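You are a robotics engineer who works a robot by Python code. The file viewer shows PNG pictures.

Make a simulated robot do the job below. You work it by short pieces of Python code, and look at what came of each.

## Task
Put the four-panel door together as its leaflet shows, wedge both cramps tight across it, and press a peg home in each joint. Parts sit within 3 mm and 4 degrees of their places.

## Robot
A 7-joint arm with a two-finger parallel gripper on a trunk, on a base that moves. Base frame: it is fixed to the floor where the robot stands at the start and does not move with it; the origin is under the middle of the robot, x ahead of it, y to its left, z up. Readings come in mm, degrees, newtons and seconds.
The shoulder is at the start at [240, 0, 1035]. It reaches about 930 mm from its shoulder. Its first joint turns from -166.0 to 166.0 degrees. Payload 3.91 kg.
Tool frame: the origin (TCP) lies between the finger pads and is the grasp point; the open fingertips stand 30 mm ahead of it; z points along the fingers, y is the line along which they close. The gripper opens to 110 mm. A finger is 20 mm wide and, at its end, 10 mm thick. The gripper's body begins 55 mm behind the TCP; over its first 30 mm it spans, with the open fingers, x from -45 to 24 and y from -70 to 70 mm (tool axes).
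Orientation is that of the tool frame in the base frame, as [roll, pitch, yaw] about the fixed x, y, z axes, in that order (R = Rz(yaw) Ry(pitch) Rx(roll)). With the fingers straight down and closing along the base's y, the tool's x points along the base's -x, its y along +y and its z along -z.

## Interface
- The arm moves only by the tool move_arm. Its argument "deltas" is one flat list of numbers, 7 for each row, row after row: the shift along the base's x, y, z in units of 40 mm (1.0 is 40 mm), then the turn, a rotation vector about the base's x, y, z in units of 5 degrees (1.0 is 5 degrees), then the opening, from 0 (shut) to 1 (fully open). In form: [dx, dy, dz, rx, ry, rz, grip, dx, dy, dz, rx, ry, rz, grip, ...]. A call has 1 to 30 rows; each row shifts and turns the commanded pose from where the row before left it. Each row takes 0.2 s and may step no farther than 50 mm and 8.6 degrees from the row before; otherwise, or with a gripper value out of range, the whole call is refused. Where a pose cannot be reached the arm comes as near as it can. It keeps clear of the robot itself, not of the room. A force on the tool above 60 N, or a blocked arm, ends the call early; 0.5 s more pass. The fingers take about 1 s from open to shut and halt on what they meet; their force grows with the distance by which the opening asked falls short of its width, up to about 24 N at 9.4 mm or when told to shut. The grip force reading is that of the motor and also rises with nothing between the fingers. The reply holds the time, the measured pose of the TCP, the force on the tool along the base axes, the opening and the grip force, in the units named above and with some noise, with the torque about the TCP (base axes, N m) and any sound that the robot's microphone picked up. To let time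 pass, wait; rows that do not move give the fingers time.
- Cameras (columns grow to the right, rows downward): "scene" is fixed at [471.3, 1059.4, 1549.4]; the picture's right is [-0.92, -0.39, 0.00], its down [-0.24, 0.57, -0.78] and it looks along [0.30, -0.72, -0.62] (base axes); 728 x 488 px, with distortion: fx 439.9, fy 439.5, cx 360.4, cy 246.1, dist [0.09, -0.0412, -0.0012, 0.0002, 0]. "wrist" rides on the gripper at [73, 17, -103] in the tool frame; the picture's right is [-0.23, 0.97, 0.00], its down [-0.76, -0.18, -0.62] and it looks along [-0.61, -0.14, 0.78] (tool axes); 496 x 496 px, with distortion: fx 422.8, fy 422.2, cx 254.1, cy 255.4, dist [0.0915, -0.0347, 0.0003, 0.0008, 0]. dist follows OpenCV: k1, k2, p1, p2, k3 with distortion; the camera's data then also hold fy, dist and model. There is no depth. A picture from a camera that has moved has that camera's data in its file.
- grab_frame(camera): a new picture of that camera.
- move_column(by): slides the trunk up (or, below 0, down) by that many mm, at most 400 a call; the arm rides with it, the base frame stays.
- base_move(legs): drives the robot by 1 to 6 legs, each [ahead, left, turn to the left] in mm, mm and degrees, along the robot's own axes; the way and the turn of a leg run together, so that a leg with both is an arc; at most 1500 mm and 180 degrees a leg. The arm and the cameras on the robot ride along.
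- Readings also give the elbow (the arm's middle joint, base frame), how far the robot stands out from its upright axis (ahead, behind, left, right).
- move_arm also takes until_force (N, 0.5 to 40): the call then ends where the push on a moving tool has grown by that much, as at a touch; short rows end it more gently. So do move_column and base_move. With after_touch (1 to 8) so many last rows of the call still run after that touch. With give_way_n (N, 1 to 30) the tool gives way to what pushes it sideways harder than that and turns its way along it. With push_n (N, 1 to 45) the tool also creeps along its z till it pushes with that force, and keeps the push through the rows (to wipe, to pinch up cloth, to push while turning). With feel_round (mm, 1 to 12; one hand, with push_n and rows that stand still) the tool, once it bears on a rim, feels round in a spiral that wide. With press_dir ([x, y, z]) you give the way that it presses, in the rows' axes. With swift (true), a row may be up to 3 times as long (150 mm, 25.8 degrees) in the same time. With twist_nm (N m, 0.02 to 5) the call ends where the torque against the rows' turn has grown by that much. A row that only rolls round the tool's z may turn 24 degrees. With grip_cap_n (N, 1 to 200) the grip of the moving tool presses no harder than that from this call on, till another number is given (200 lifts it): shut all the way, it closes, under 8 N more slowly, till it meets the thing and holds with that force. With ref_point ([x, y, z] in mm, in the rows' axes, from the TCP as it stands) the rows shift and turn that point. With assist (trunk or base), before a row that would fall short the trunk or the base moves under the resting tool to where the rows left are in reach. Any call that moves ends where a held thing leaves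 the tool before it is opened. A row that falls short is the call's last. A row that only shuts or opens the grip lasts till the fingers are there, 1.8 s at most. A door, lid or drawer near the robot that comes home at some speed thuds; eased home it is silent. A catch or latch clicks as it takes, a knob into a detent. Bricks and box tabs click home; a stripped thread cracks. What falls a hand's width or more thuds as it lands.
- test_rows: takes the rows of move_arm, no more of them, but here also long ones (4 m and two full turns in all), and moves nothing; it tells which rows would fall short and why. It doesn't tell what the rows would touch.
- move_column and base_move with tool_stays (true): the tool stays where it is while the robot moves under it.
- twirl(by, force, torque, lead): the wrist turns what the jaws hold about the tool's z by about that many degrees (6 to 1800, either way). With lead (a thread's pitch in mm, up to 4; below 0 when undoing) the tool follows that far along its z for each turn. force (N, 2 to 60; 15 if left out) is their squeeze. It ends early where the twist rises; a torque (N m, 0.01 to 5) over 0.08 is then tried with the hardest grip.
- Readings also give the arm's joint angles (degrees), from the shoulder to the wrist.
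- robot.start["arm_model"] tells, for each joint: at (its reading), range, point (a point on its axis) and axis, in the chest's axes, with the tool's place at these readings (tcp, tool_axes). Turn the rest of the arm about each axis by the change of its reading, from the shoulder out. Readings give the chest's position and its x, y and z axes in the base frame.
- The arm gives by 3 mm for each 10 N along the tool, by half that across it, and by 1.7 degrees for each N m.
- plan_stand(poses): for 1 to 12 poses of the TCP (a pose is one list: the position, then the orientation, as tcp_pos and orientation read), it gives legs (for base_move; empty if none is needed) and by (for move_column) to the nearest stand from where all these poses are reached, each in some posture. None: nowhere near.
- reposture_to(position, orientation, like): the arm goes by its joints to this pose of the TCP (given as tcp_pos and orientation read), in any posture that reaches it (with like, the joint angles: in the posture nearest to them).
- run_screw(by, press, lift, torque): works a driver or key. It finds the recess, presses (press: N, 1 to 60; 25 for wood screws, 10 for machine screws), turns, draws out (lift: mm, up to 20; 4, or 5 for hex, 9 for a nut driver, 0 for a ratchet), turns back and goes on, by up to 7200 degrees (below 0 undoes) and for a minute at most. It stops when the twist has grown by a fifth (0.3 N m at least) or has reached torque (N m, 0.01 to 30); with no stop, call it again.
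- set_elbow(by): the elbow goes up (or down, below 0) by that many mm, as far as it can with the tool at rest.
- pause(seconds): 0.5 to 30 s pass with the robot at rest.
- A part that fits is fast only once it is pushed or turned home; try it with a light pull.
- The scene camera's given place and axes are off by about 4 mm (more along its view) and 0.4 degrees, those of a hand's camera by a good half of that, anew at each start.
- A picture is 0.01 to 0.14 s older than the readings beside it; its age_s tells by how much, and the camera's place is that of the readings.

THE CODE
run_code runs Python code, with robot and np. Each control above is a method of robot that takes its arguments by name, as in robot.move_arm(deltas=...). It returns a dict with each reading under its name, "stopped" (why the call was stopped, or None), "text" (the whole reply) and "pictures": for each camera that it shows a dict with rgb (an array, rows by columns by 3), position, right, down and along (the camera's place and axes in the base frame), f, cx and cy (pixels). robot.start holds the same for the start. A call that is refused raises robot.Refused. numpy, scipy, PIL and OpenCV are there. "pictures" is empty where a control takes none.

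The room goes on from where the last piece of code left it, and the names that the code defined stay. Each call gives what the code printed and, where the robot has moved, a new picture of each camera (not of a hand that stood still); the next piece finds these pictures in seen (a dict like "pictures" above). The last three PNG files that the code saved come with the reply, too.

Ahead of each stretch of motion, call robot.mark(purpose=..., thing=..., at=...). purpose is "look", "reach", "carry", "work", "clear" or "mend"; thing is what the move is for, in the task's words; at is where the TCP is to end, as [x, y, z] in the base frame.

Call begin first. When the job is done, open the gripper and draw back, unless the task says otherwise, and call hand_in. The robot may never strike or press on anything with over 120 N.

Request:
begin()

```text
The code runs in /workdir/runs/start0.
t: 0.0
tcp_pos: [463.7, 129.3, 1128.1]
orientation: [-179.9, 0.0, 179.9]
ft_force: [-0.1, -0.1, 0.4]
wrist_torque: [-0.01, -0.04, 0.0]
grip_width: 110.1
grasp_force: 0.2
joint angles: [47.9, 116.6, -46.3, 125.2, -41.9, 104.3, -85.5]
elbow: [467.6, -214.1, 1215.2]
trunk travel left (down, up): [-550.0, 132.0]
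robot x, y, heading: [-1.4, -1.7, -0.1]
stands out: [543.0, 340.0, 340.0, 340.0]
chest position: [139.5, -0.1, 1034.8]
chest axes: [[1.0, 0.0, 0.0], [0.0, 1.0, 0.0], [0.0, 0.0, 1.0]]
at 0 s; pictures: scene, wrist
```

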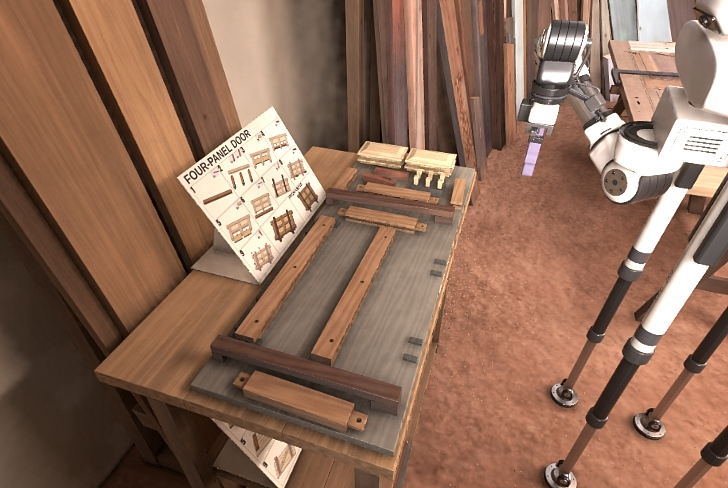

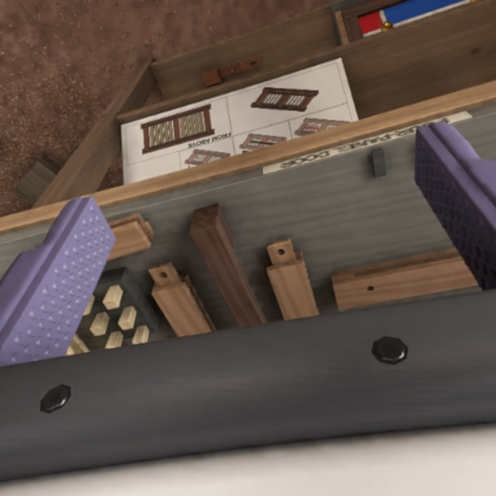

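```python
import cv2, numpy as np
from PIL import Image
print(robot.start.keys())
for k,p in robot.start['pictures'].items():
    print(k,{a:(b if a!='rgb' else b.shape) for a,b in p.items()})
print(robot.start['arm_model'])
print(robot.start['text'])
def crop(img,x0,y0,x1,y1,s,name):
    c=img[y0:y1,x0:x1]
    c=cv2.resize(c,None,fx=s,fy=s,interpolation=cv2.INTER_CUBIC)
    Image.fromarray(c).save(name)
# average multiple frames
fr=[robot.grab_frame(camera='scene') for i in range(8)]
print(fr[0].keys())
S0=np.mean([f['pictures']['scene']['rgb'].astype(float) for f in fr],0).astype(np.uint8)
crop(S0,170,95,340,295,6,'a.png')
crop(S0,310,130,490,290,6,'b.png')
crop(S0,180,200,480,480,4,'c.png')
```

```text
dict_keys(['stopped', 'text', 't', 'tcp_pos', 'orientation', 'ft_force', 'wrist_torque', 'grip_width', 'grasp_force', 'joint angles', 'elbow', 'trunk travel left (down, up)', 'robot x, y, heading', 'stands out', 'chest position', 'chest axes', 'pictures', 'arm_model'])
scene {'position': array([ 471.3, 1059.4, 1549.4]), 'right': array([-0.9228, -0.3852,  0.    ]), 'down': array([-0.2394,  0.5735, -0.7834]), 'along': array([ 0.3018, -0.723 , -0.6215]), 'f': 439.9, 'cx': 360.4, 'cy': 246.1, 'fy': 439.5, 'dist': array([ 0.09  , -0.0412, -0.0012,  0.0002,  0.    ]), 'model': 'radial', 'age_s': 0.047, 'rgb': (488, 728, 3)}
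wrist {'position': array([ 388.8,  146.2, 1230.1]), 'right': array([2.276e-01, 9.738e-01, 1.000e-04]), 'down': array([ 0.7619, -0.1781,  0.6227]), 'along': array([ 0.6063, -0.1416, -0.7825]), 'f': 422.8, 'cx': 254.1, 'cy': 255.4, 'fy': 422.2, 'dist': array([ 0.0915, -0.0347,  0.0003,  0.0008,  0.    ]), 'model': 'radial', 'age_s': 0.043, 'rgb': (496, 496, 3)}
{'at': [47.9, 116.56, -46.28, 125.19, -41.86, 104.33, -85.46], 'range': [[-164.0, 164.0], [-66.0, 124.0], [-147.0, 147.0], [2.0, 147.0], [-164.0, 164.0], [-115.0, 115.0], [-172.0, 172.0]], 'point': [[100.0, 0.0, 100.0], [100.0, 0.0, 0.0], [164.8, -71.7, 48.3], [327.5, -213.7, 182.8], [342.6, -107.1, 236.8], [323.8, 129.4, 297.3], [323.8, 129.4, 227.3]], 'axis': [[0.0, 0.0, -1.0], [-0.742, -0.6704, 0.0], [0.5997, -0.6636, 0.4472], [-0.7295, -0.2236, 0.6464], [-0.0768, 0.9658, 0.2475], [-0.9969, -0.0792, -0.0001], [0.0001, 0.0, -1.0]], 'slides': [False, False, False, False, False, False, False], 'tcp': [323.9, 129.4, 92.3], 'tool_axes': [[-1.0, -0.0001, -0.0001], [-0.0001, 1.0, 0.0], [0.0001, 0.0, -1.0]]}
t: 0.0
tcp_pos: [463.7, 129.3, 1128.1]
orientation: [-179.9, 0.0, 179.9]
ft_force: [-0.1, -0.1, 0.4]
wrist_torque: [-0.01, -0.04, 0.0]
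grip_width: 110.1
grasp_force: 0.2
joint angles: [47.9, 116.6, -46.3, 125.2, -41.9, 104.3, -85.5]
elbow: [467.6, -214.1, 1215.2]
trunk travel left (down, up): [-550.0, 132.0]
robot x, y, heading: [-1.4, -1.7, -0.1]
stands out: [543.0, 340.0, 340.0, 340.0]
chest position: [139.5, -0.1, 1034.8]
chest axes: [[1.0, 0.0, 0.0], [0.0, 1.0, 0.0], [0.0, 0.0, 1.0]]
dict_keys(['stopped', 'text', 'taken', 'pictures'])
at 0 s; pictures: a.png, b.png, c.png
```

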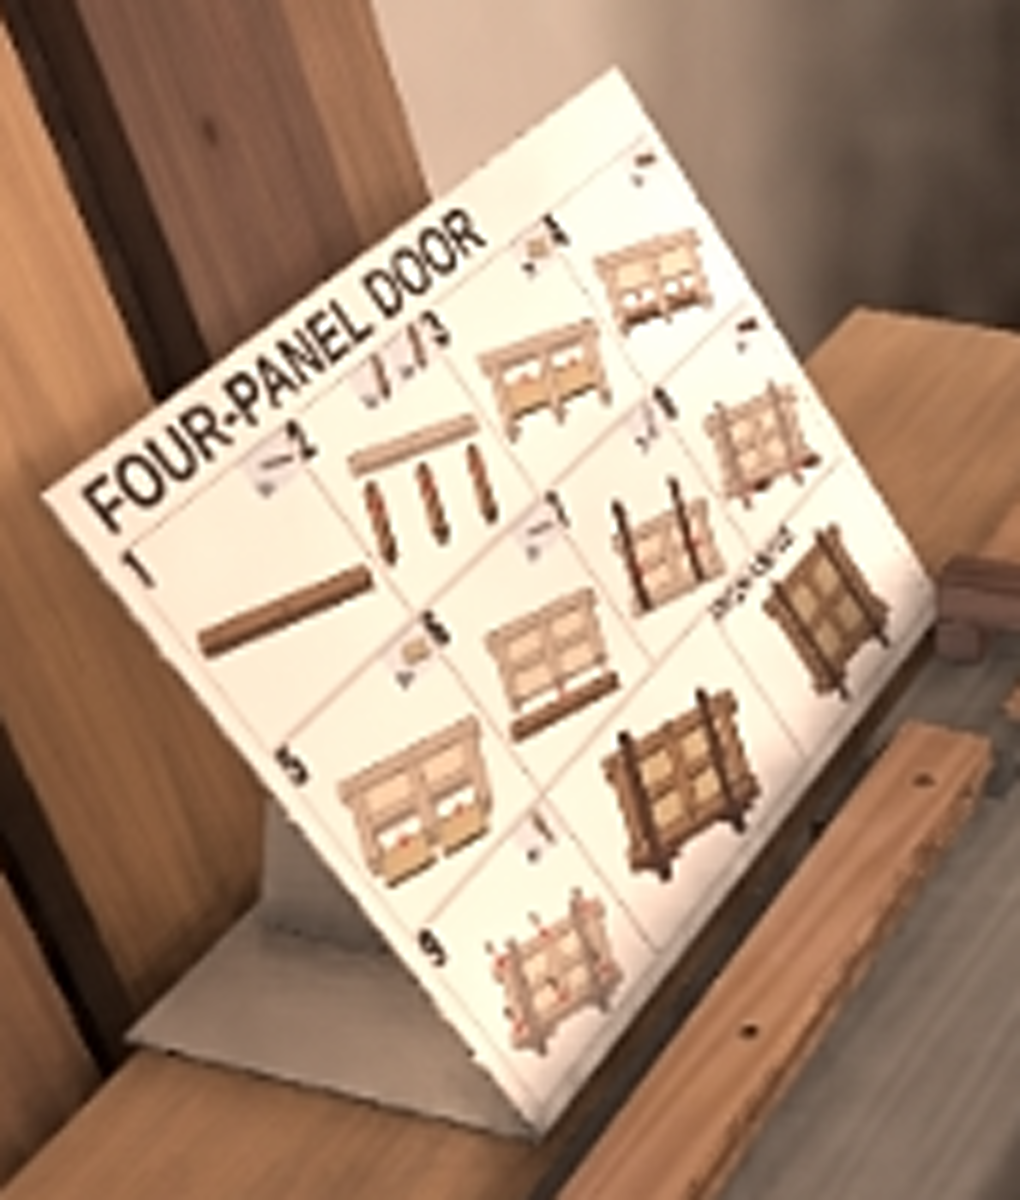

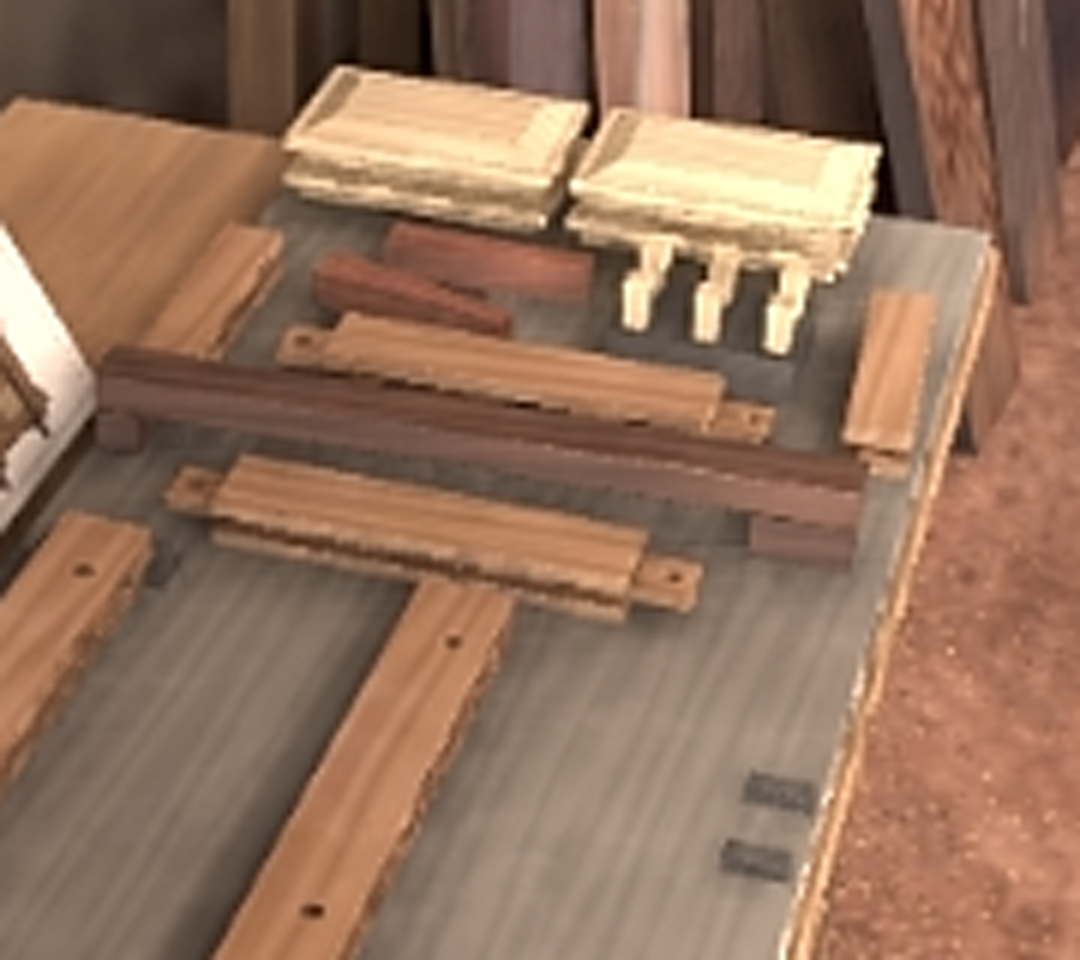

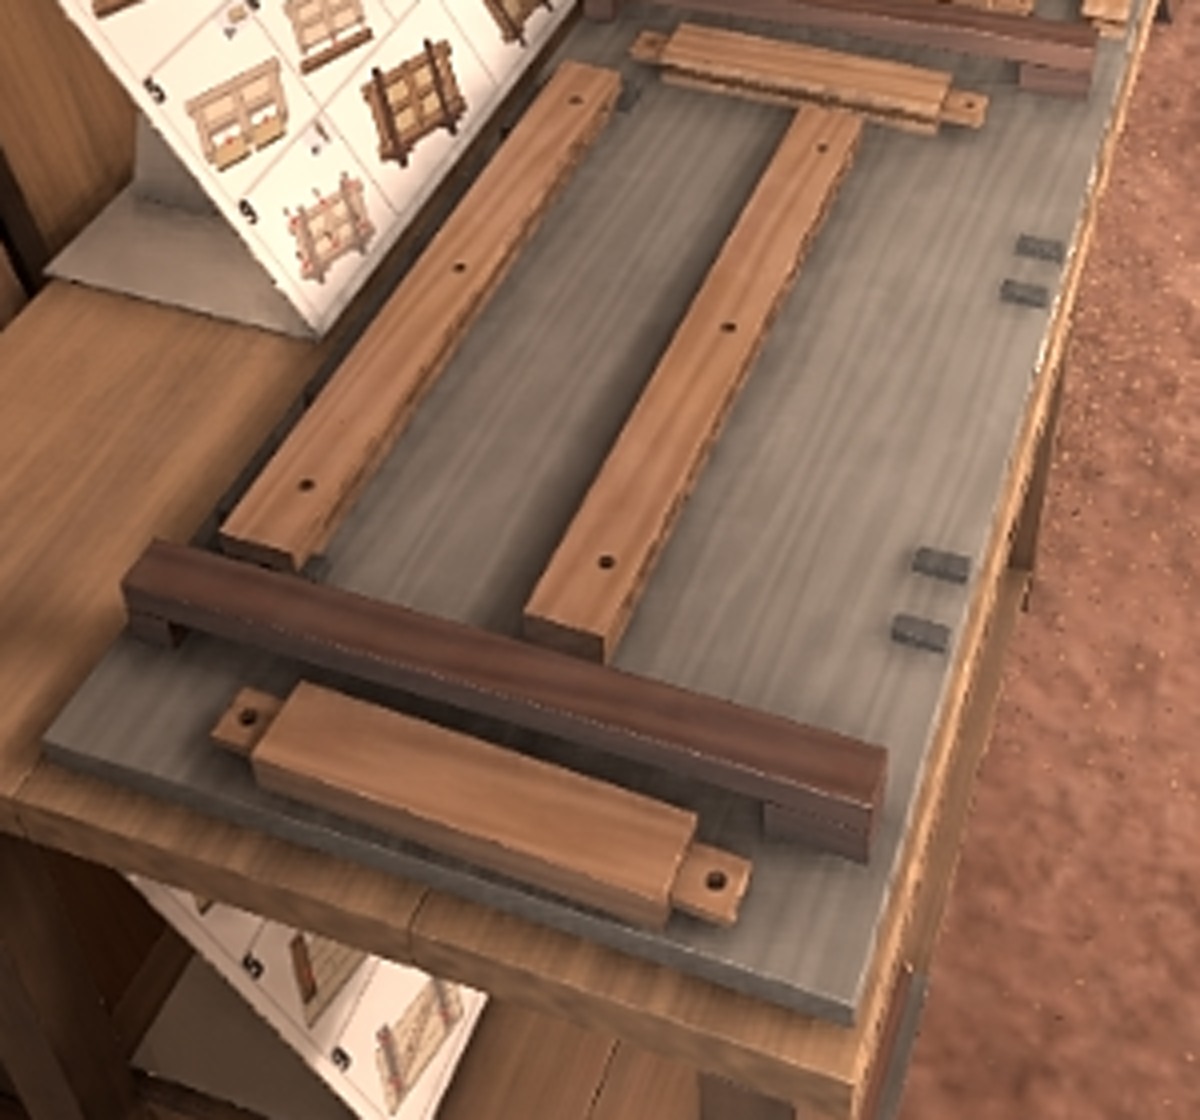

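```python
from scipy.spatial.transform import Rotation as Rot
def K_(p): return np.array([[p['f'],0,p['cx']],[0,p['fy'],p['cy']],[0,0,1.]])
def Rc(p): return np.array([p['right'],p['down'],p['along']]) # rows
def ray(p,u,v):
    q=cv2.undistortPoints(np.array([[[u,v]]],float),K_(p),np.array(p['dist'],float))[0,0]
    d=Rc(p).T@np.array([q[0],q[1],1.]); return d/np.linalg.norm(d)
def bp(p,u,v,z):
    d=ray(p,u,v); o=np.array(p['position'],float); return o+d*(z-o[2])/d[2]
def proj(p,P):
    P=np.atleast_2d(np.array(P,float)); c=(P-np.array(p['position']))@Rc(p).T
    x=c[:,0]/c[:,2]; y=c[:,1]/c[:,2]; r2=x*x+y*y
    k1,k2,p1,p2,k3=p['dist']
    g=1+k1*r2+k2*r2*r2+k3*r2**3
    xd=x*g+2*p1*x*y+p2*(r2+2*x*x); yd=y*g+p1*(r2+2*y*y)+2*p2*x*y
    uv=np.stack([p['f']*xd+p['cx'],p['fy']*yd+p['cy']],1)
    uv[(c[:,2]<=0)|(r2>1.6)]=-1e4
    return uv
def tri(obs):
    A=np.zeros((3,3));b=np.zeros(3)
    for p,u,v in obs:
        d=ray(p,u,v);M=np.eye(3)-np.outer(d,d);A+=M;b+=M@np.array(p['position'])
    X=np.linalg.solve(A,b)
    return X,[np.round(proj(p,X)[0]-[u,v],1) for p,u,v in obs]
def grab(cam,n=6):
    fr=[robot.grab_frame(camera=cam)['pictures'][cam] for i in range(n)]
    p=dict(fr[-1]); p['rgb']=np.mean([f['rgb'].astype(np.float32) for f in fr],0).round().astype(np.uint8)
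    for k in ['position','right','down','along']:
        p[k]=np.mean([f[k] for f in fr],0)
    return p
def ortho(p,z,x0,x1,y0,y1,s,name=None,grid=50,gain=1.0):
    # image: up=+x, left=+y
    W=int((y1-y0)*s);H=int((x1-x0)*s)
    yy=y1-(np.arange(W)+.5)/s; xx=x1-(np.arange(H)+.5)/s
    Y,X=np.meshgrid(yy,xx)
    uv=proj(p,np.stack([X.ravel(),Y.ravel(),np.full(X.size,z)],1)).astype(np.float32)
    im=cv2.remap(p['rgb'],uv[:,0].reshape(H,W),uv[:,1].reshape(H,W),cv2.INTER_CUBIC)
    if gain!=1: im=np.clip(im.astype(float)*gain,0,255).astype(np.uint8)
    if grid:
        for x in np.arange(np.ceil(x0/grid)*grid,x1,grid):
            r=int((x1-x)*s); cv2.line(im,(0,r),(8,r),(0,255,255),1); cv2.putText(im,str(int(x)),(10,r+4),0,.4,(0,255,255),1)
            for y in np.arange(np.ceil(y0/grid)*grid,y1,grid):
                c=int((y1-y)*s); cv2.drawMarker(im,(c,r),(0,255,255),cv2.MARKER_CROSS,5,1)
        for y in np.arange(np.ceil(y0/grid)*grid,y1,grid):
            c=int((y1-y)*s); cv2.line(im,(c,0),(c,8),(0,255,255),1); cv2.putText(im,str(int(y)),(c-12,20),0,.4,(0,255,255),1)
    if name: Image.fromarray(im).save(name)
    return im
def zoom(p,x0,y0,x1,y1,s,name,step=20,gain=1.0):
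    c=cv2.resize(p['rgb'][y0:y1,x0:x1],None,fx=s,fy=s,interpolation=cv2.INTER_CUBIC)
    if gain!=1: c=np.clip(c.astype(float)*gain,0,255).astype(np.uint8)
    if step:
        for u in range(-(-x0//step)*step,x1,step):
            a=int((u-x0+.5)*s); cv2.line(c,(a,0),(a,8),(0,255,255),1); cv2.putText(c,str(u),(a-12,20),0,.4,(0,255,255),1)
        for v in range(-(-y0//step)*step,y1,step):
            a=int((v-y0+.5)*s); cv2.line(c,(0,a),(8,a),(0,255,255),1); cv2.putText(c,str(v),(10,a+4),0,.4,(0,255,255),1)
    if name: Image.fromarray(c).save(name)
    return c
SC0=grab('scene',16); W0=grab('wrist',8)
zoom(W0,60,140,480,370,3,'a.png')
for a,b in [((385.3,236.6),(370,289)),((422.3,225.9),(281,252)),((435.7,199.8),(162,274))]:
    print(tri([(SC0,*a),(W0,*b)]))
```

```text
(array([758.64021536, 200.61306235, 861.35760669]), [array([0.5, 0.9]), array([-0.2,  2.2])])
(array([686.3215623 , 107.80767281, 853.43057908]), [array([0.6, 0.9]), array([-0.2,  2.5])])
(array([688.58059127, -36.6400426 , 850.71888321]), [array([0.5, 0.8]), array([-0.3,  2.2])])
at 0 s; pictures: a.png
```

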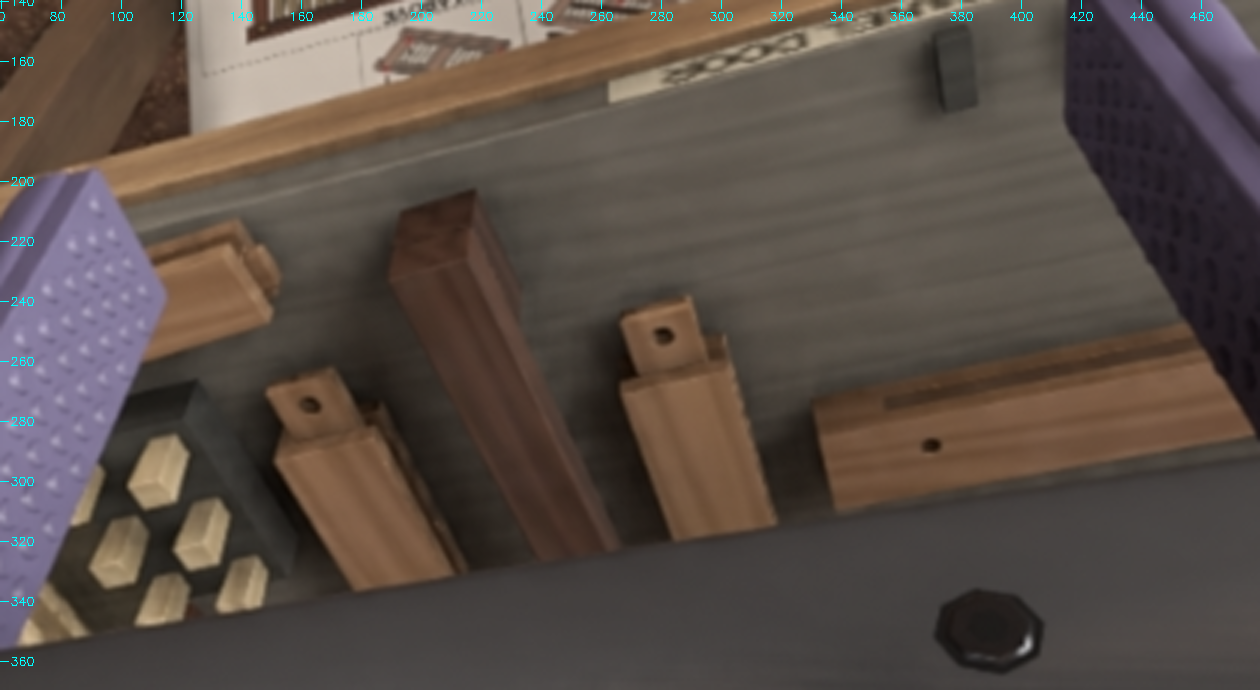

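```python
ortho(SC0,860,520,1150,-300,800,1.3,'a.png')
ortho(SC0,832,520,1150,-300,800,1.3,'b.png')
```

```text
at 0 s; pictures: a.png, b.png
```

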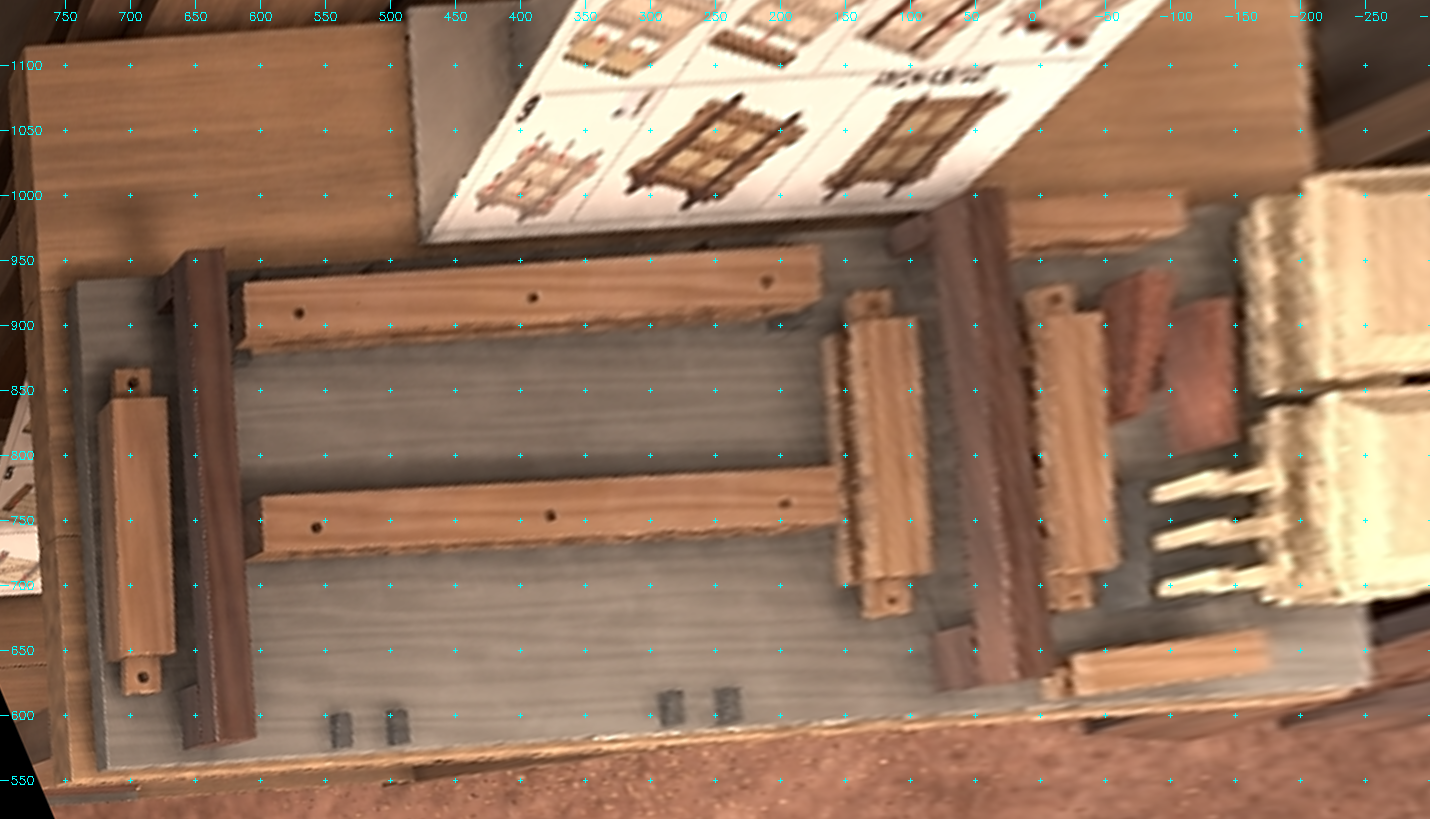

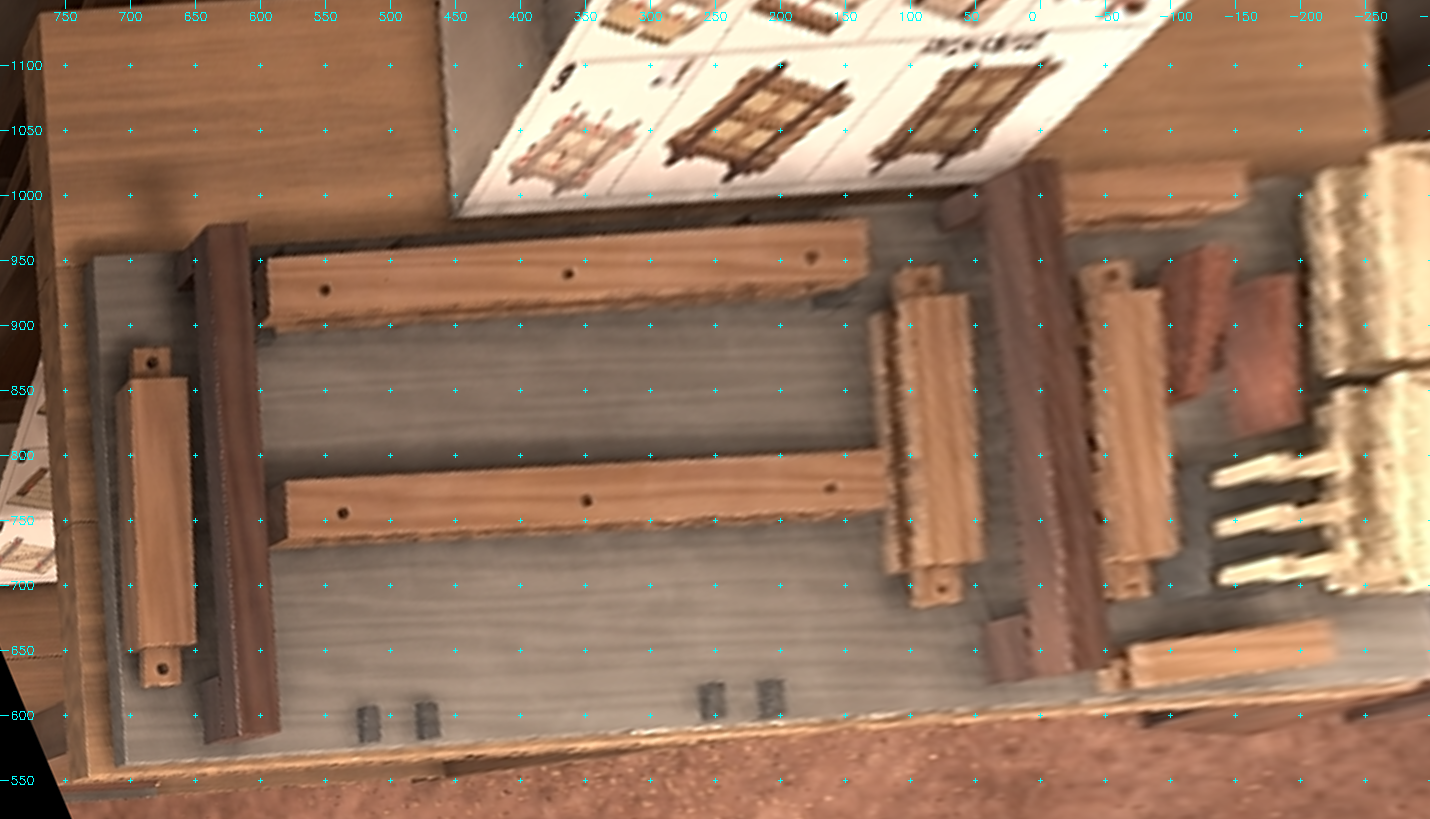

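```python
from scipy.optimize import least_squares
cs=np.array([[259.8,284.3],[327.2,194.5],[272.2,105.8],[176.7,177.3]])
def lf(x):
    o=np.array([x[0],x[1],818.]);th=x[2];t=x[3]
    a=np.array([np.sin(th),-np.cos(th),0]);b=np.array([np.cos(th)*np.sin(t),np.sin(th)*np.sin(t),np.cos(t)])
    return np.array([o,o+a*x[4],o+a*x[4]+b*x[5],o+b*x[5]])
r=least_squares(lambda x:(proj(SC0,lf(x))-cs).ravel(),[990,430,.06,.5,430,350]);print(r.x,r.fun.round(1));LF=lf(r.x);print(LF)
def rectq(p,Q,s,name=None):
    W=int(np.linalg.norm(Q[1]-Q[0])*s);H=int(np.linalg.norm(Q[3]-Q[0])*s)
    a,b=np.meshgrid((np.arange(W)+.5)/W,1-(np.arange(H)+.5)/H)
    P=Q[0]+a.ravel()[:,None]*(Q[1]-Q[0])+b.ravel()[:,None]*(Q[3]-Q[0])
    uv=proj(p,P).astype(np.float32)
    im=cv2.remap(p['rgb'],uv[:,0].reshape(H,W),uv[:,1].reshape(H,W),cv2.INTER_CUBIC)
    if name: Image.fromarray(im).save(name)
    return im
rectq(SC0,LF,2.6,'a.png')
poses=[[755,380,875,180,0,180],[640,380,875,180,0,90],[750,690,875,180,0,180],[930,-240,900,180,0,180],[980,-40,875,180,0,90],[910,570,900,180,0,180],[620,250,875,180,0,180],[640,-95,875,180,0,90]]
print(robot.plan_stand(poses=poses))
```

```text
[9.92552078e+02 4.37308199e+02 6.98670673e-02 5.26410929e-01
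 4.28710965e+02 3.02621413e+02] [ 0.1 -0.2 -0.1  0.2  0.1 -0.2 -0.1  0.2]
[[ 992.55207776  437.30819887  818.        ]
 [1022.48049291    9.64316498  818.        ]
 [1174.15665215   20.25761017 1079.65128638]
 [1144.22823701  447.92264405 1079.65128638]]
{'stopped': None, 'text': 'legs: [[225.0, 150.0, 0.0]]\nby: -200.0', 'legs': [[225.0, 150.0, 0.0]], 'by': -200.0, 'pictures': {}}
at 0 s; pictures: scene, wrist, a.png
```

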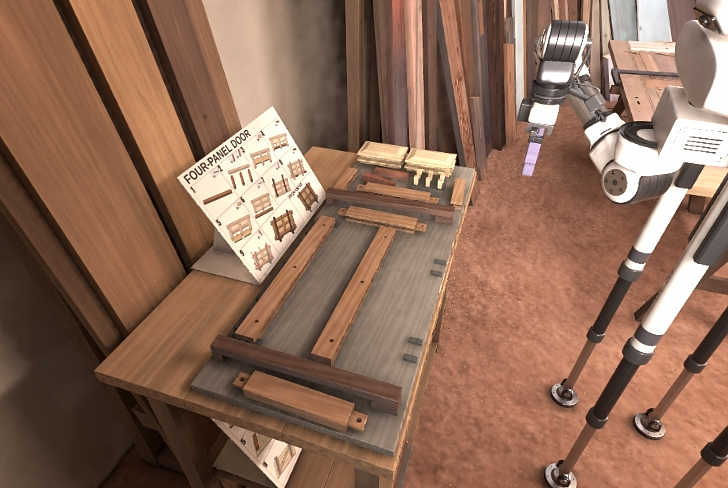

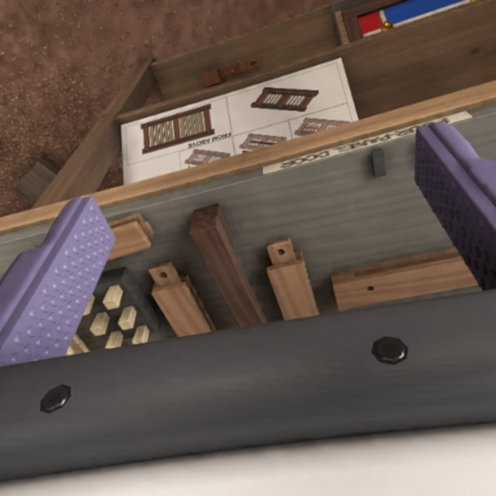

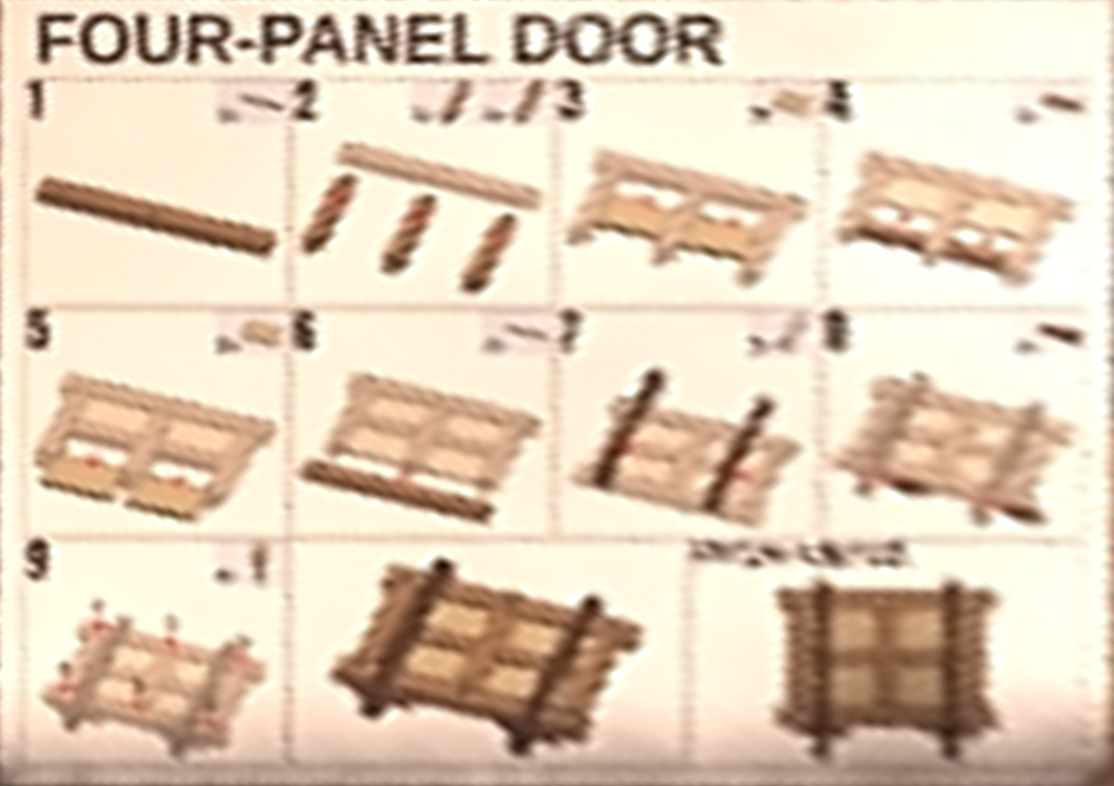

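```python
AM=robot.start['arm_model']
q0=np.array(AM['at']);AP=np.array(AM['point']);AA=np.array(AM['axis']);AA=AA/np.linalg.norm(AA,axis=1)[:,None];RG=np.array(AM['range'])
def fk(q):
    R=np.eye(3);t=np.zeros(3);el=None
    for i in range(7):
        Ri=Rot.from_rotvec(AA[i]*np.radians(q[i]-q0[i])).as_matrix()
        if i==3: el=R@AP[3]+t
        t=R@(AP[i]-Ri@AP[i])+t;R=R@Ri
    return R@np.array(AM['tcp'])+t,R@np.array(AM['tool_axes']).T,el
def RPY(r,p,y): return Rot.from_euler('xyz',[r,p,y],degrees=True).as_matrix()
def ik(P,R,chest,qi=None):
    qi=q0 if qi is None else qi
    def f(q):
        p,r,e=fk(q); m=(q-RG.mean(1))/(RG[:,1]-RG[:,0])*2
        return np.r_[p+chest-P,Rot.from_matrix(r@R.T).as_rotvec()*300,m**4*0.8]
    s=least_squares(f,np.clip(qi,RG[:,0]+.1,RG[:,1]-.1),bounds=(RG[:,0],RG[:,1]),max_nfev=60)
    return s.x,np.linalg.norm(s.fun[:6])
poses=[[755,380,875,180,0,180],[640,380,875,180,0,90],[750,690,875,180,0,180],[930,-230,920,180,0,180],[980,-40,875,180,0,90],[910,570,960,180,0,180],[620,250,875,180,0,180],[640,200,980,180,0,180],[640,-95,875,180,0,90]]
for b in [(150,180,1035),(170,170,1035),(170,170,1120)]:
    ch=np.array([b[0]+140,b[1],b[2]]);print(b)
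    for p in poses:
        q,e=ik(np.array(p[:3]),RPY(*p[3:]),ch);print('  ',p,q.round(),round(e,1),(fk(q)[2]+ch).round())
```

```text
(150, 180, 1035)
   [755, 380, 875, 180, 0, 180] [ 32.  99. -88. 120. -81.  88. -92.] 0.0 [ 710.   21. 1090.]
   [640, 380, 875, 180, 0, 90] [ 31.  99. -85. 138. -80.  87.  17.] 0.0 [ 712.   26. 1092.]
   [750, 690, 875, 180, 0, 180] [-19.  98. -94.  71. -81.  89. -90.] 0.0 [ 716.  330. 1082.]
   [930, -230, 920, 180, 0, 180] [  70.   96.  -85.   70.  -90.   94. -172.] 64.9 [ 545. -144. 1076.]
   [980, -40, 875, 180, 0, 90] [ 55.  98. -94.  70. -82.  89. -76.] 0.0 [ 622.  -94. 1081.]
   [910, 570, 960, 180, 0, 180] [  -7.  104.  -91.   58.  -78.   96. -114.] 0.0 [ 733.  258. 1120.]
   [620, 250, 875, 180, 0, 180] [ 59. 113. -86. 147. -71.  74. -95.] 22.9 [ 589.  -86. 1178.]
   [640, 200, 980, 180, 0, 180] [  72.  104.  -62.  144.  -59.   94. -104.] 0.0 [ 524. -140. 1139.]
   [640, -95, 875, 180, 0, 90] [113.  99. -86. 129. -81.  87. -74.] 0.0 [ 285. -162. 1090.]
(170, 170, 1035)
   [755, 380, 875, 180, 0, 180] [ 31.  99. -87. 123. -81.  88. -88.] 0.0 [ 734.   19. 1090.]
   [640, 380, 875, 180, 0, 90] [ 28.  99. -84. 140. -80.  87.  22.] 0.0 [ 740.   33. 1092.]
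   [750, 690, 875, 180, 0, 180] [-21.  98. -94.  72. -82.  89. -87.] 0.0 [ 732.  329. 1081.]
   [930, -230, 920, 180, 0, 180] [  72.   95.  -84.   73.  -90.   96. -172.] 53.9 [ 552. -161. 1072.]
   [980, -40, 875, 180, 0, 90] [ 59.  98. -93.  77. -82.  89. -72.] 0.0 [ 626. -116. 1082.]
   [910, 570, 960, 180, 0, 180] [  -7.  104.  -91.   62.  -77.   96. -110.] 0.0 [ 753.  247. 1121.]
   [620, 250, 875, 180, 0, 180] [ 56. 119. -87. 147. -67.  69. -94.] 35.8 [ 614.  -70. 1214.]
   [640, 200, 980, 180, 0, 180] [  71.  104.  -59.  146.  -57.   94. -100.] 0.0 [ 549. -147. 1139.]
   [640, -95, 875, 180, 0, 90] [116.  98. -86. 133. -81.  87. -73.] 0.0 [ 285. -165. 1091.]
(170, 170, 1120)
   [755, 380, 875, 180, 0, 180] [ 30.  93. -98. 123. -92.  82. -87.] 0.0 [ 740.   22. 1133.]
   [640, 380, 875, 180, 0, 90] [ 27.  93. -99. 140. -95.  82.  23.] 0.0 [ 747.   39. 1135.]
   [750, 690, 875, 180, 0, 180] [-21.  91. -98.  72. -86.  83. -87.] 0.0 [ 734.  331. 1123.]
   [930, -230, 920, 180, 0, 180] [  73.   93.  -94.   74.  -90.   86. -172.] 49.9 [ 551. -163. 1138.]
   [980, -40, 875, 180, 0, 90] [ 58.  91. -97.  77. -87.  83. -72.] 0.0 [ 629. -118. 1121.]
   [910, 570, 960, 180, 0, 180] [  -6.   97.  -94.   66.  -82.   89. -109.] 0.0 [ 762.  240. 1164.]
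   [620, 250, 875, 180, 0, 180] [  46.  115. -109.  147.  -87.   60.  -85.] 36.4 [ 665.  -44. 1261.]
   [640, 200, 980, 180, 0, 180] [  71.  115.  -81.  147.  -66.   75. -106.] 26.2 [ 548. -125. 1277.]
   [640, -95, 875, 180, 0, 90] [115.  94. -99. 133. -93.  81. -72.] 0.0 [ 291. -171. 1137.]
at 0 s; pictures: none, as the robot has not moved
```

```python
for j4 in [2,20,40,60,120,140,147]:
    q=q0.copy();q[3]=j4;p,r,e=fk(q);print(j4,np.linalg.norm(p-r[:,2]*205-np.array([100,0,0])).round())
ST=dict(robot.start)
CMD={'P':np.array(ST['tcp_pos'],float),'R':RPY(*ST['orientation']),'g':1.0}
LOG=[]
def upd(r,show=True):
    global ST
    ST=r;LOG.append({k:v for k,v in r.items() if k!='pictures'})
    if show: print('t',r['t'],'P',r['tcp_pos'],'O',r['orientation'],'F',r['ft_force'],'T',r['wrist_torque'],'w',r['grip_width'],r['grasp_force'],'q',np.round(r['joint angles']).tolist(),'stop:',r['stopped'])
    ex=[l for l in r['text'].split('\n') if l.split(':')[0] not in ('t','tcp_pos','orientation','ft_force','wrist_torque','grip_width','grasp_force','joint angles','elbow','trunk travel left (down, up)','robot x, y, heading','stands out','chest position','chest axes')]
    if ex: print('   ',ex)
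    return r
def sync():
    CMD['P']=np.array(ST['tcp_pos'],float);CMD['R']=RPY(*ST['orientation'])
def down(yaw,tilt=0,roll=0):
    # fingers down; tilt>0 swings the fingers about tool y, away from the camera side
    return RPY(180,0,yaw)@Rot.from_euler('y',-tilt,degrees=True).as_matrix()@Rot.from_euler('x',roll,degrees=True).as_matrix()
CAMP=np.array([73,17,-103.])
Rt0=RPY(*robot.start['orientation']);CAMR=Rc(robot.start['pictures']['wrist'])@Rt0
def vcam(P,R):
    p=dict(W0);p['position']=np.array(P)+R@CAMP;A=CAMR@R.T;p['right'],p['down'],p['along']=A;return p
def plan(wps,v=42,w=7.5,blend=25,ease=True):
    # wps: list of (P,R,g); None keeps the value. Rounded corners, eased ends.
    Ps=[CMD['P'].copy()];Rs=[CMD['R'].copy()];Gs=[CMD['g']]
    for P,R,g in wps:
        Ps.append(Ps[-1] if P is None else np.array(P,float));Rs.append(Rs[-1] if R is None else R);Gs.append(Gs[-1] if g is None else g)
    rv=[Rot.from_matrix(Rs[i+1]@Rs[i].T).as_rotvec() for i in range(len(wps))]
    T=np.r_[0,np.cumsum([max(np.linalg.norm(Ps[i+1]-Ps[i])/v,np.degrees(np.linalg.norm(rv[i]))/w,1e-3) for i in range(len(wps))])]
    def at(t):
        i=min(np.searchsorted(T,t,side='right')-1,len(wps)-1);a=(t-T[i])/(T[i+1]-T[i])
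        return Ps[i]+a*(Ps[i+1]-Ps[i]),Rot.from_rotvec(rv[i]*a).as_matrix()@Rs[i],Gs[i]+a*(Gs[i+1]-Gs[i])
    if ease:
        n=1
        while True:
            s=np.minimum(1,np.minimum((np.arange(n)+1)*.4,(n-np.arange(n))*.3))
            if s.sum()>=T[-1]:break
            n+=1
    else:
        n=max(1,int(np.ceil(T[-1]-1e-6)));s=np.ones(n)
    ts=np.cumsum(s)/s.sum()*T[-1]
    rows=[];P,R=Ps[0],Rs[0]
    for t in ts:
        p,r,g=at(min(t,T[-1]))
        rows.append(np.r_[(p-P)/40,np.degrees(Rot.from_matrix(r@R.T).as_rotvec())/5,np.clip(g,0,1)]);P,R=p,r
    return np.array(rows),P,R,Gs[-1]
def go(wps,v=42,w=7.5,hold=0,ease=True,test=False,**kw):
    rows,P,R,g=plan(wps,v,w,ease=ease)
    if hold: rows=np.vstack([rows]+[np.r_[np.zeros(6),g]]*hold)
    if test:
        print(len(rows),robot.test_rows(deltas=rows[:30].ravel().tolist())['text']);return
    n=len(rows);parts=np.array_split(rows,int(np.ceil(n/30)))
    for k,pr in enumerate(parts):
        r=upd(robot.move_arm(deltas=pr.ravel().tolist(),**kw),show=(k==len(parts)-1))
        if r['stopped']:
            if k<len(parts)-1: upd(r)
            sync();CMD['g']=float(pr[-1,6]);return r
    CMD.update(P=P,R=R,g=g)
    if any(k in kw for k in('push_n','give_way_n')): sync()
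    return r
for P,t in [((700,230,1130),30),((740,250,1120),35),((760,260,1130),35)]:
    c=vcam(P,down(184,t));print(c['position'].round(),c['along'].round(2),proj(c,LF).round().tolist())
    print(ik(np.array(P),down(184,t),np.array([260,160,1035])))
```

```text
2 721.0
20 721.0
40 701.0
60 659.0
120 421.0
140 313.0
147 272.0
[ 584.  239. 1183.] [ 0.92 -0.07 -0.37] [[433.0, 65.0], [91.0, 146.0], [145.0, 363.0], [466.0, 315.0]]
(array([  61.14658223,  111.26004525,  -45.74869984,  130.22178813,
        -73.65661453,   98.40724557, -105.92723106]), np.float64(0.00211787410439408))
[ 620.  259. 1163.] [ 0.95 -0.07 -0.29] [[426.0, 8.0], [44.0, 105.0], [118.0, 341.0], [454.0, 287.0]]
(array([  55.7115535 ,  109.67006263,  -51.25578127,  128.99978891,
        -84.1253056 ,   96.90796318, -105.02376952]), np.float64(0.001944912946033474))
[ 640.  269. 1173.] [ 0.95 -0.07 -0.29] [[419.0, -15.0], [24.0, 87.0], [103.0, 333.0], [448.0, 277.0]]
(array([  52.38897472,  110.12712786,  -52.79384557,  124.67664371,
        -85.81354169,   97.65553253, -106.55548445]), np.float64(0.0020340523432883745))
at 0 s; pictures: none, as the robot has not moved
```

```python
robot.mark(purpose='look',thing='leaflet',at=[740,250,1120])
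upd(robot.base_move(legs=[[125,160,0]]));sync()
print(ST['robot x, y, heading'],ST['chest position'])
W1=grab('wrist',6)
go([((740,250,1120),down(184,35),1)])
W2=grab('wrist',10)
Image.fromarray(cv2.resize(W1['rgb'][::-1,::-1],None,fx=2,fy=2,interpolation=cv2.INTER_CUBIC)).save('a.png')
rectq(W2,LF,3.2,'b.png')
```

```text
t 2.1 P [589.2, 286.7, 1128.5] O [-180.0, 0.0, 179.8] F [-0.9, 0.4, -0.2] T [-0.02, -0.02, 0.0] w 110.1 0.1 q [48.0, 117.0, -46.0, 125.0, -42.0, 104.0, -86.0] stop: None
[128.5, 154.6, -0.3] [264.7, 158.1, 1034.4]
t 3.9 P [738.8, 250.0, 1120.7] O [179.9, 34.7, -176.2] F [-1.4, -1.3, -0.6] T [0.0, 0.01, 0.0] w 110.1 0.0 q [55.0, 109.0, -50.0, 129.0, -84.0, 98.0, -104.0] stop: None
    ["joints allow a turn about the tool's z of: [250.0, -60.0]"]
at 4 s; pictures: scene, wrist, a.png, b.png
```

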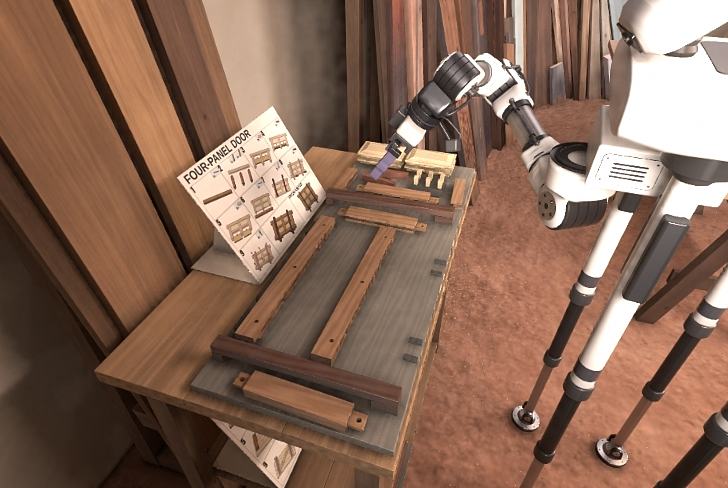

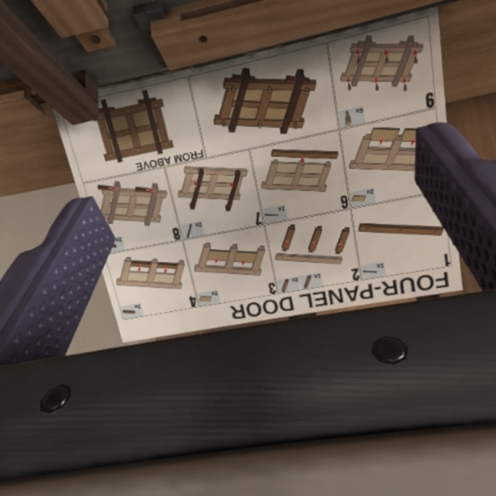

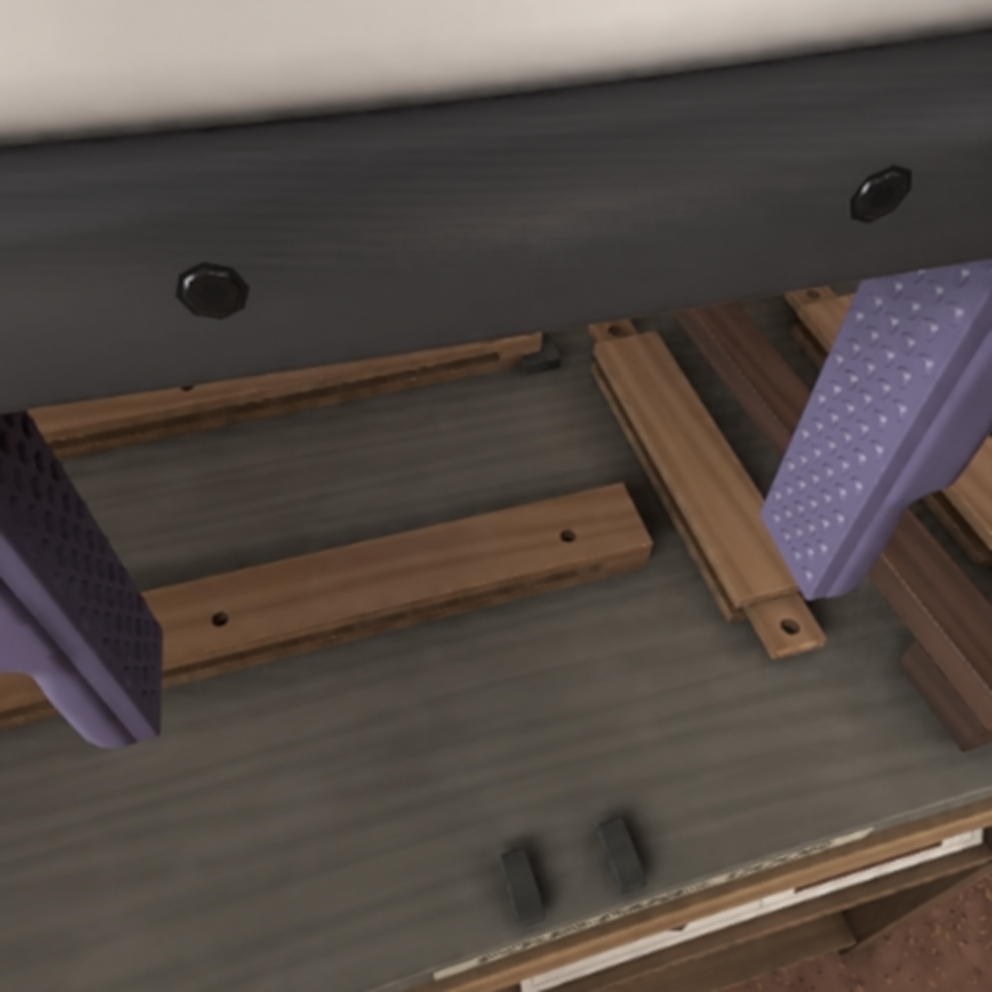

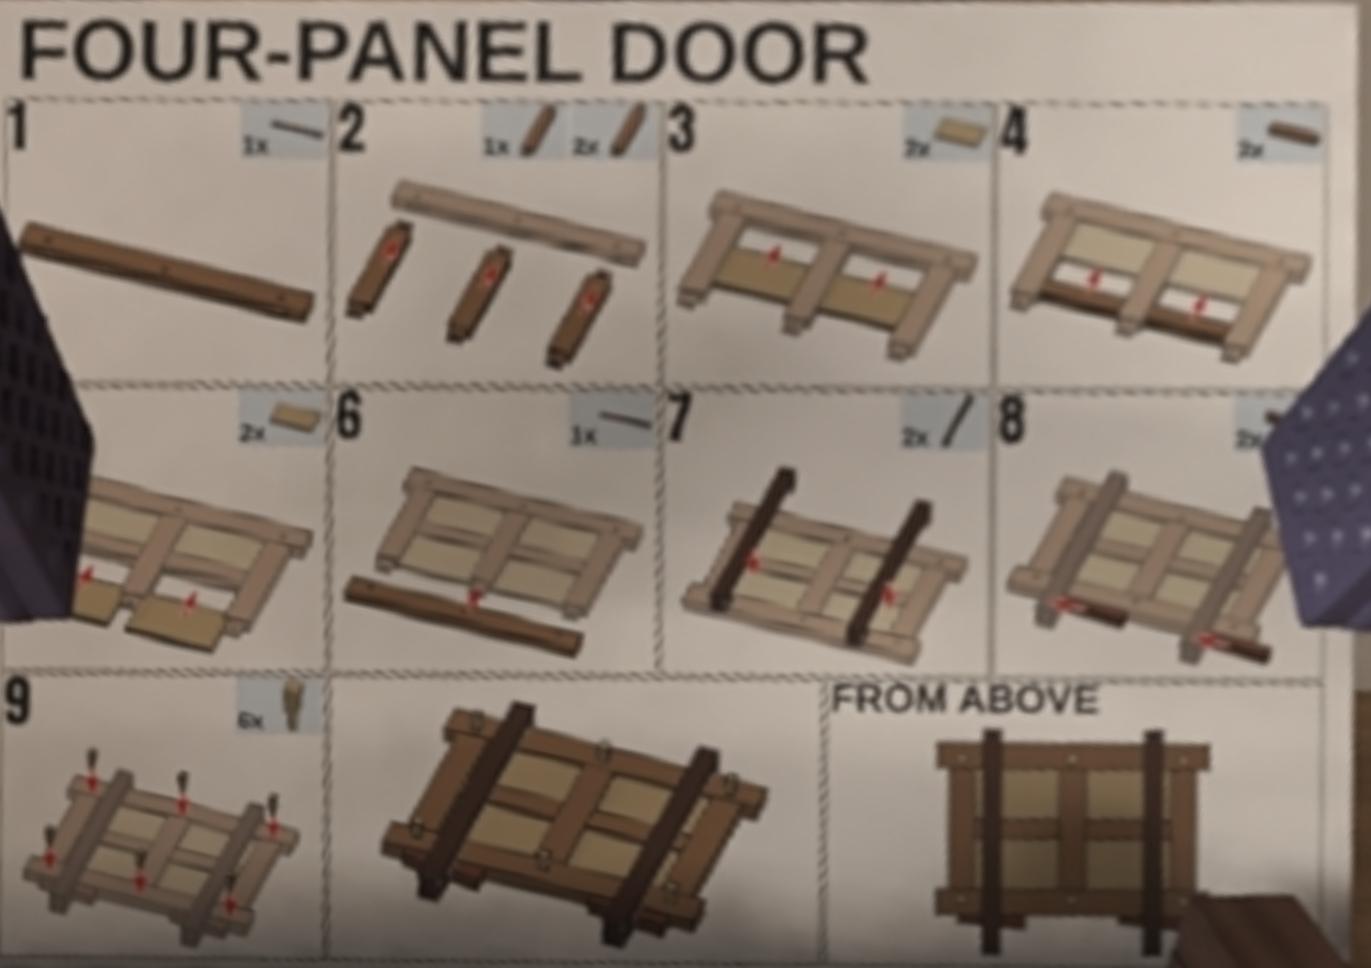

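```python
W2=grab('wrist',24)
im=rectq(W2,LF,6.0).astype(np.float32)
def sharp(im,s=4,a=1.2,g=1.6): 
    im=im.astype(np.float32);return np.clip((im+a*(im-cv2.GaussianBlur(im,(0,0),s)))*g,0,255).astype(np.uint8)
im=sharp(im,7)
Image.fromarray(im[1250:1816,600:2400]).save('a.png')
Image.fromarray(im[700:1280,1200:2572]).save('b.png')
Image.fromarray(im[180:740,600:2000]).save('c.png')
```

```text
at 4 s; pictures: a.png, b.png, c.png
```

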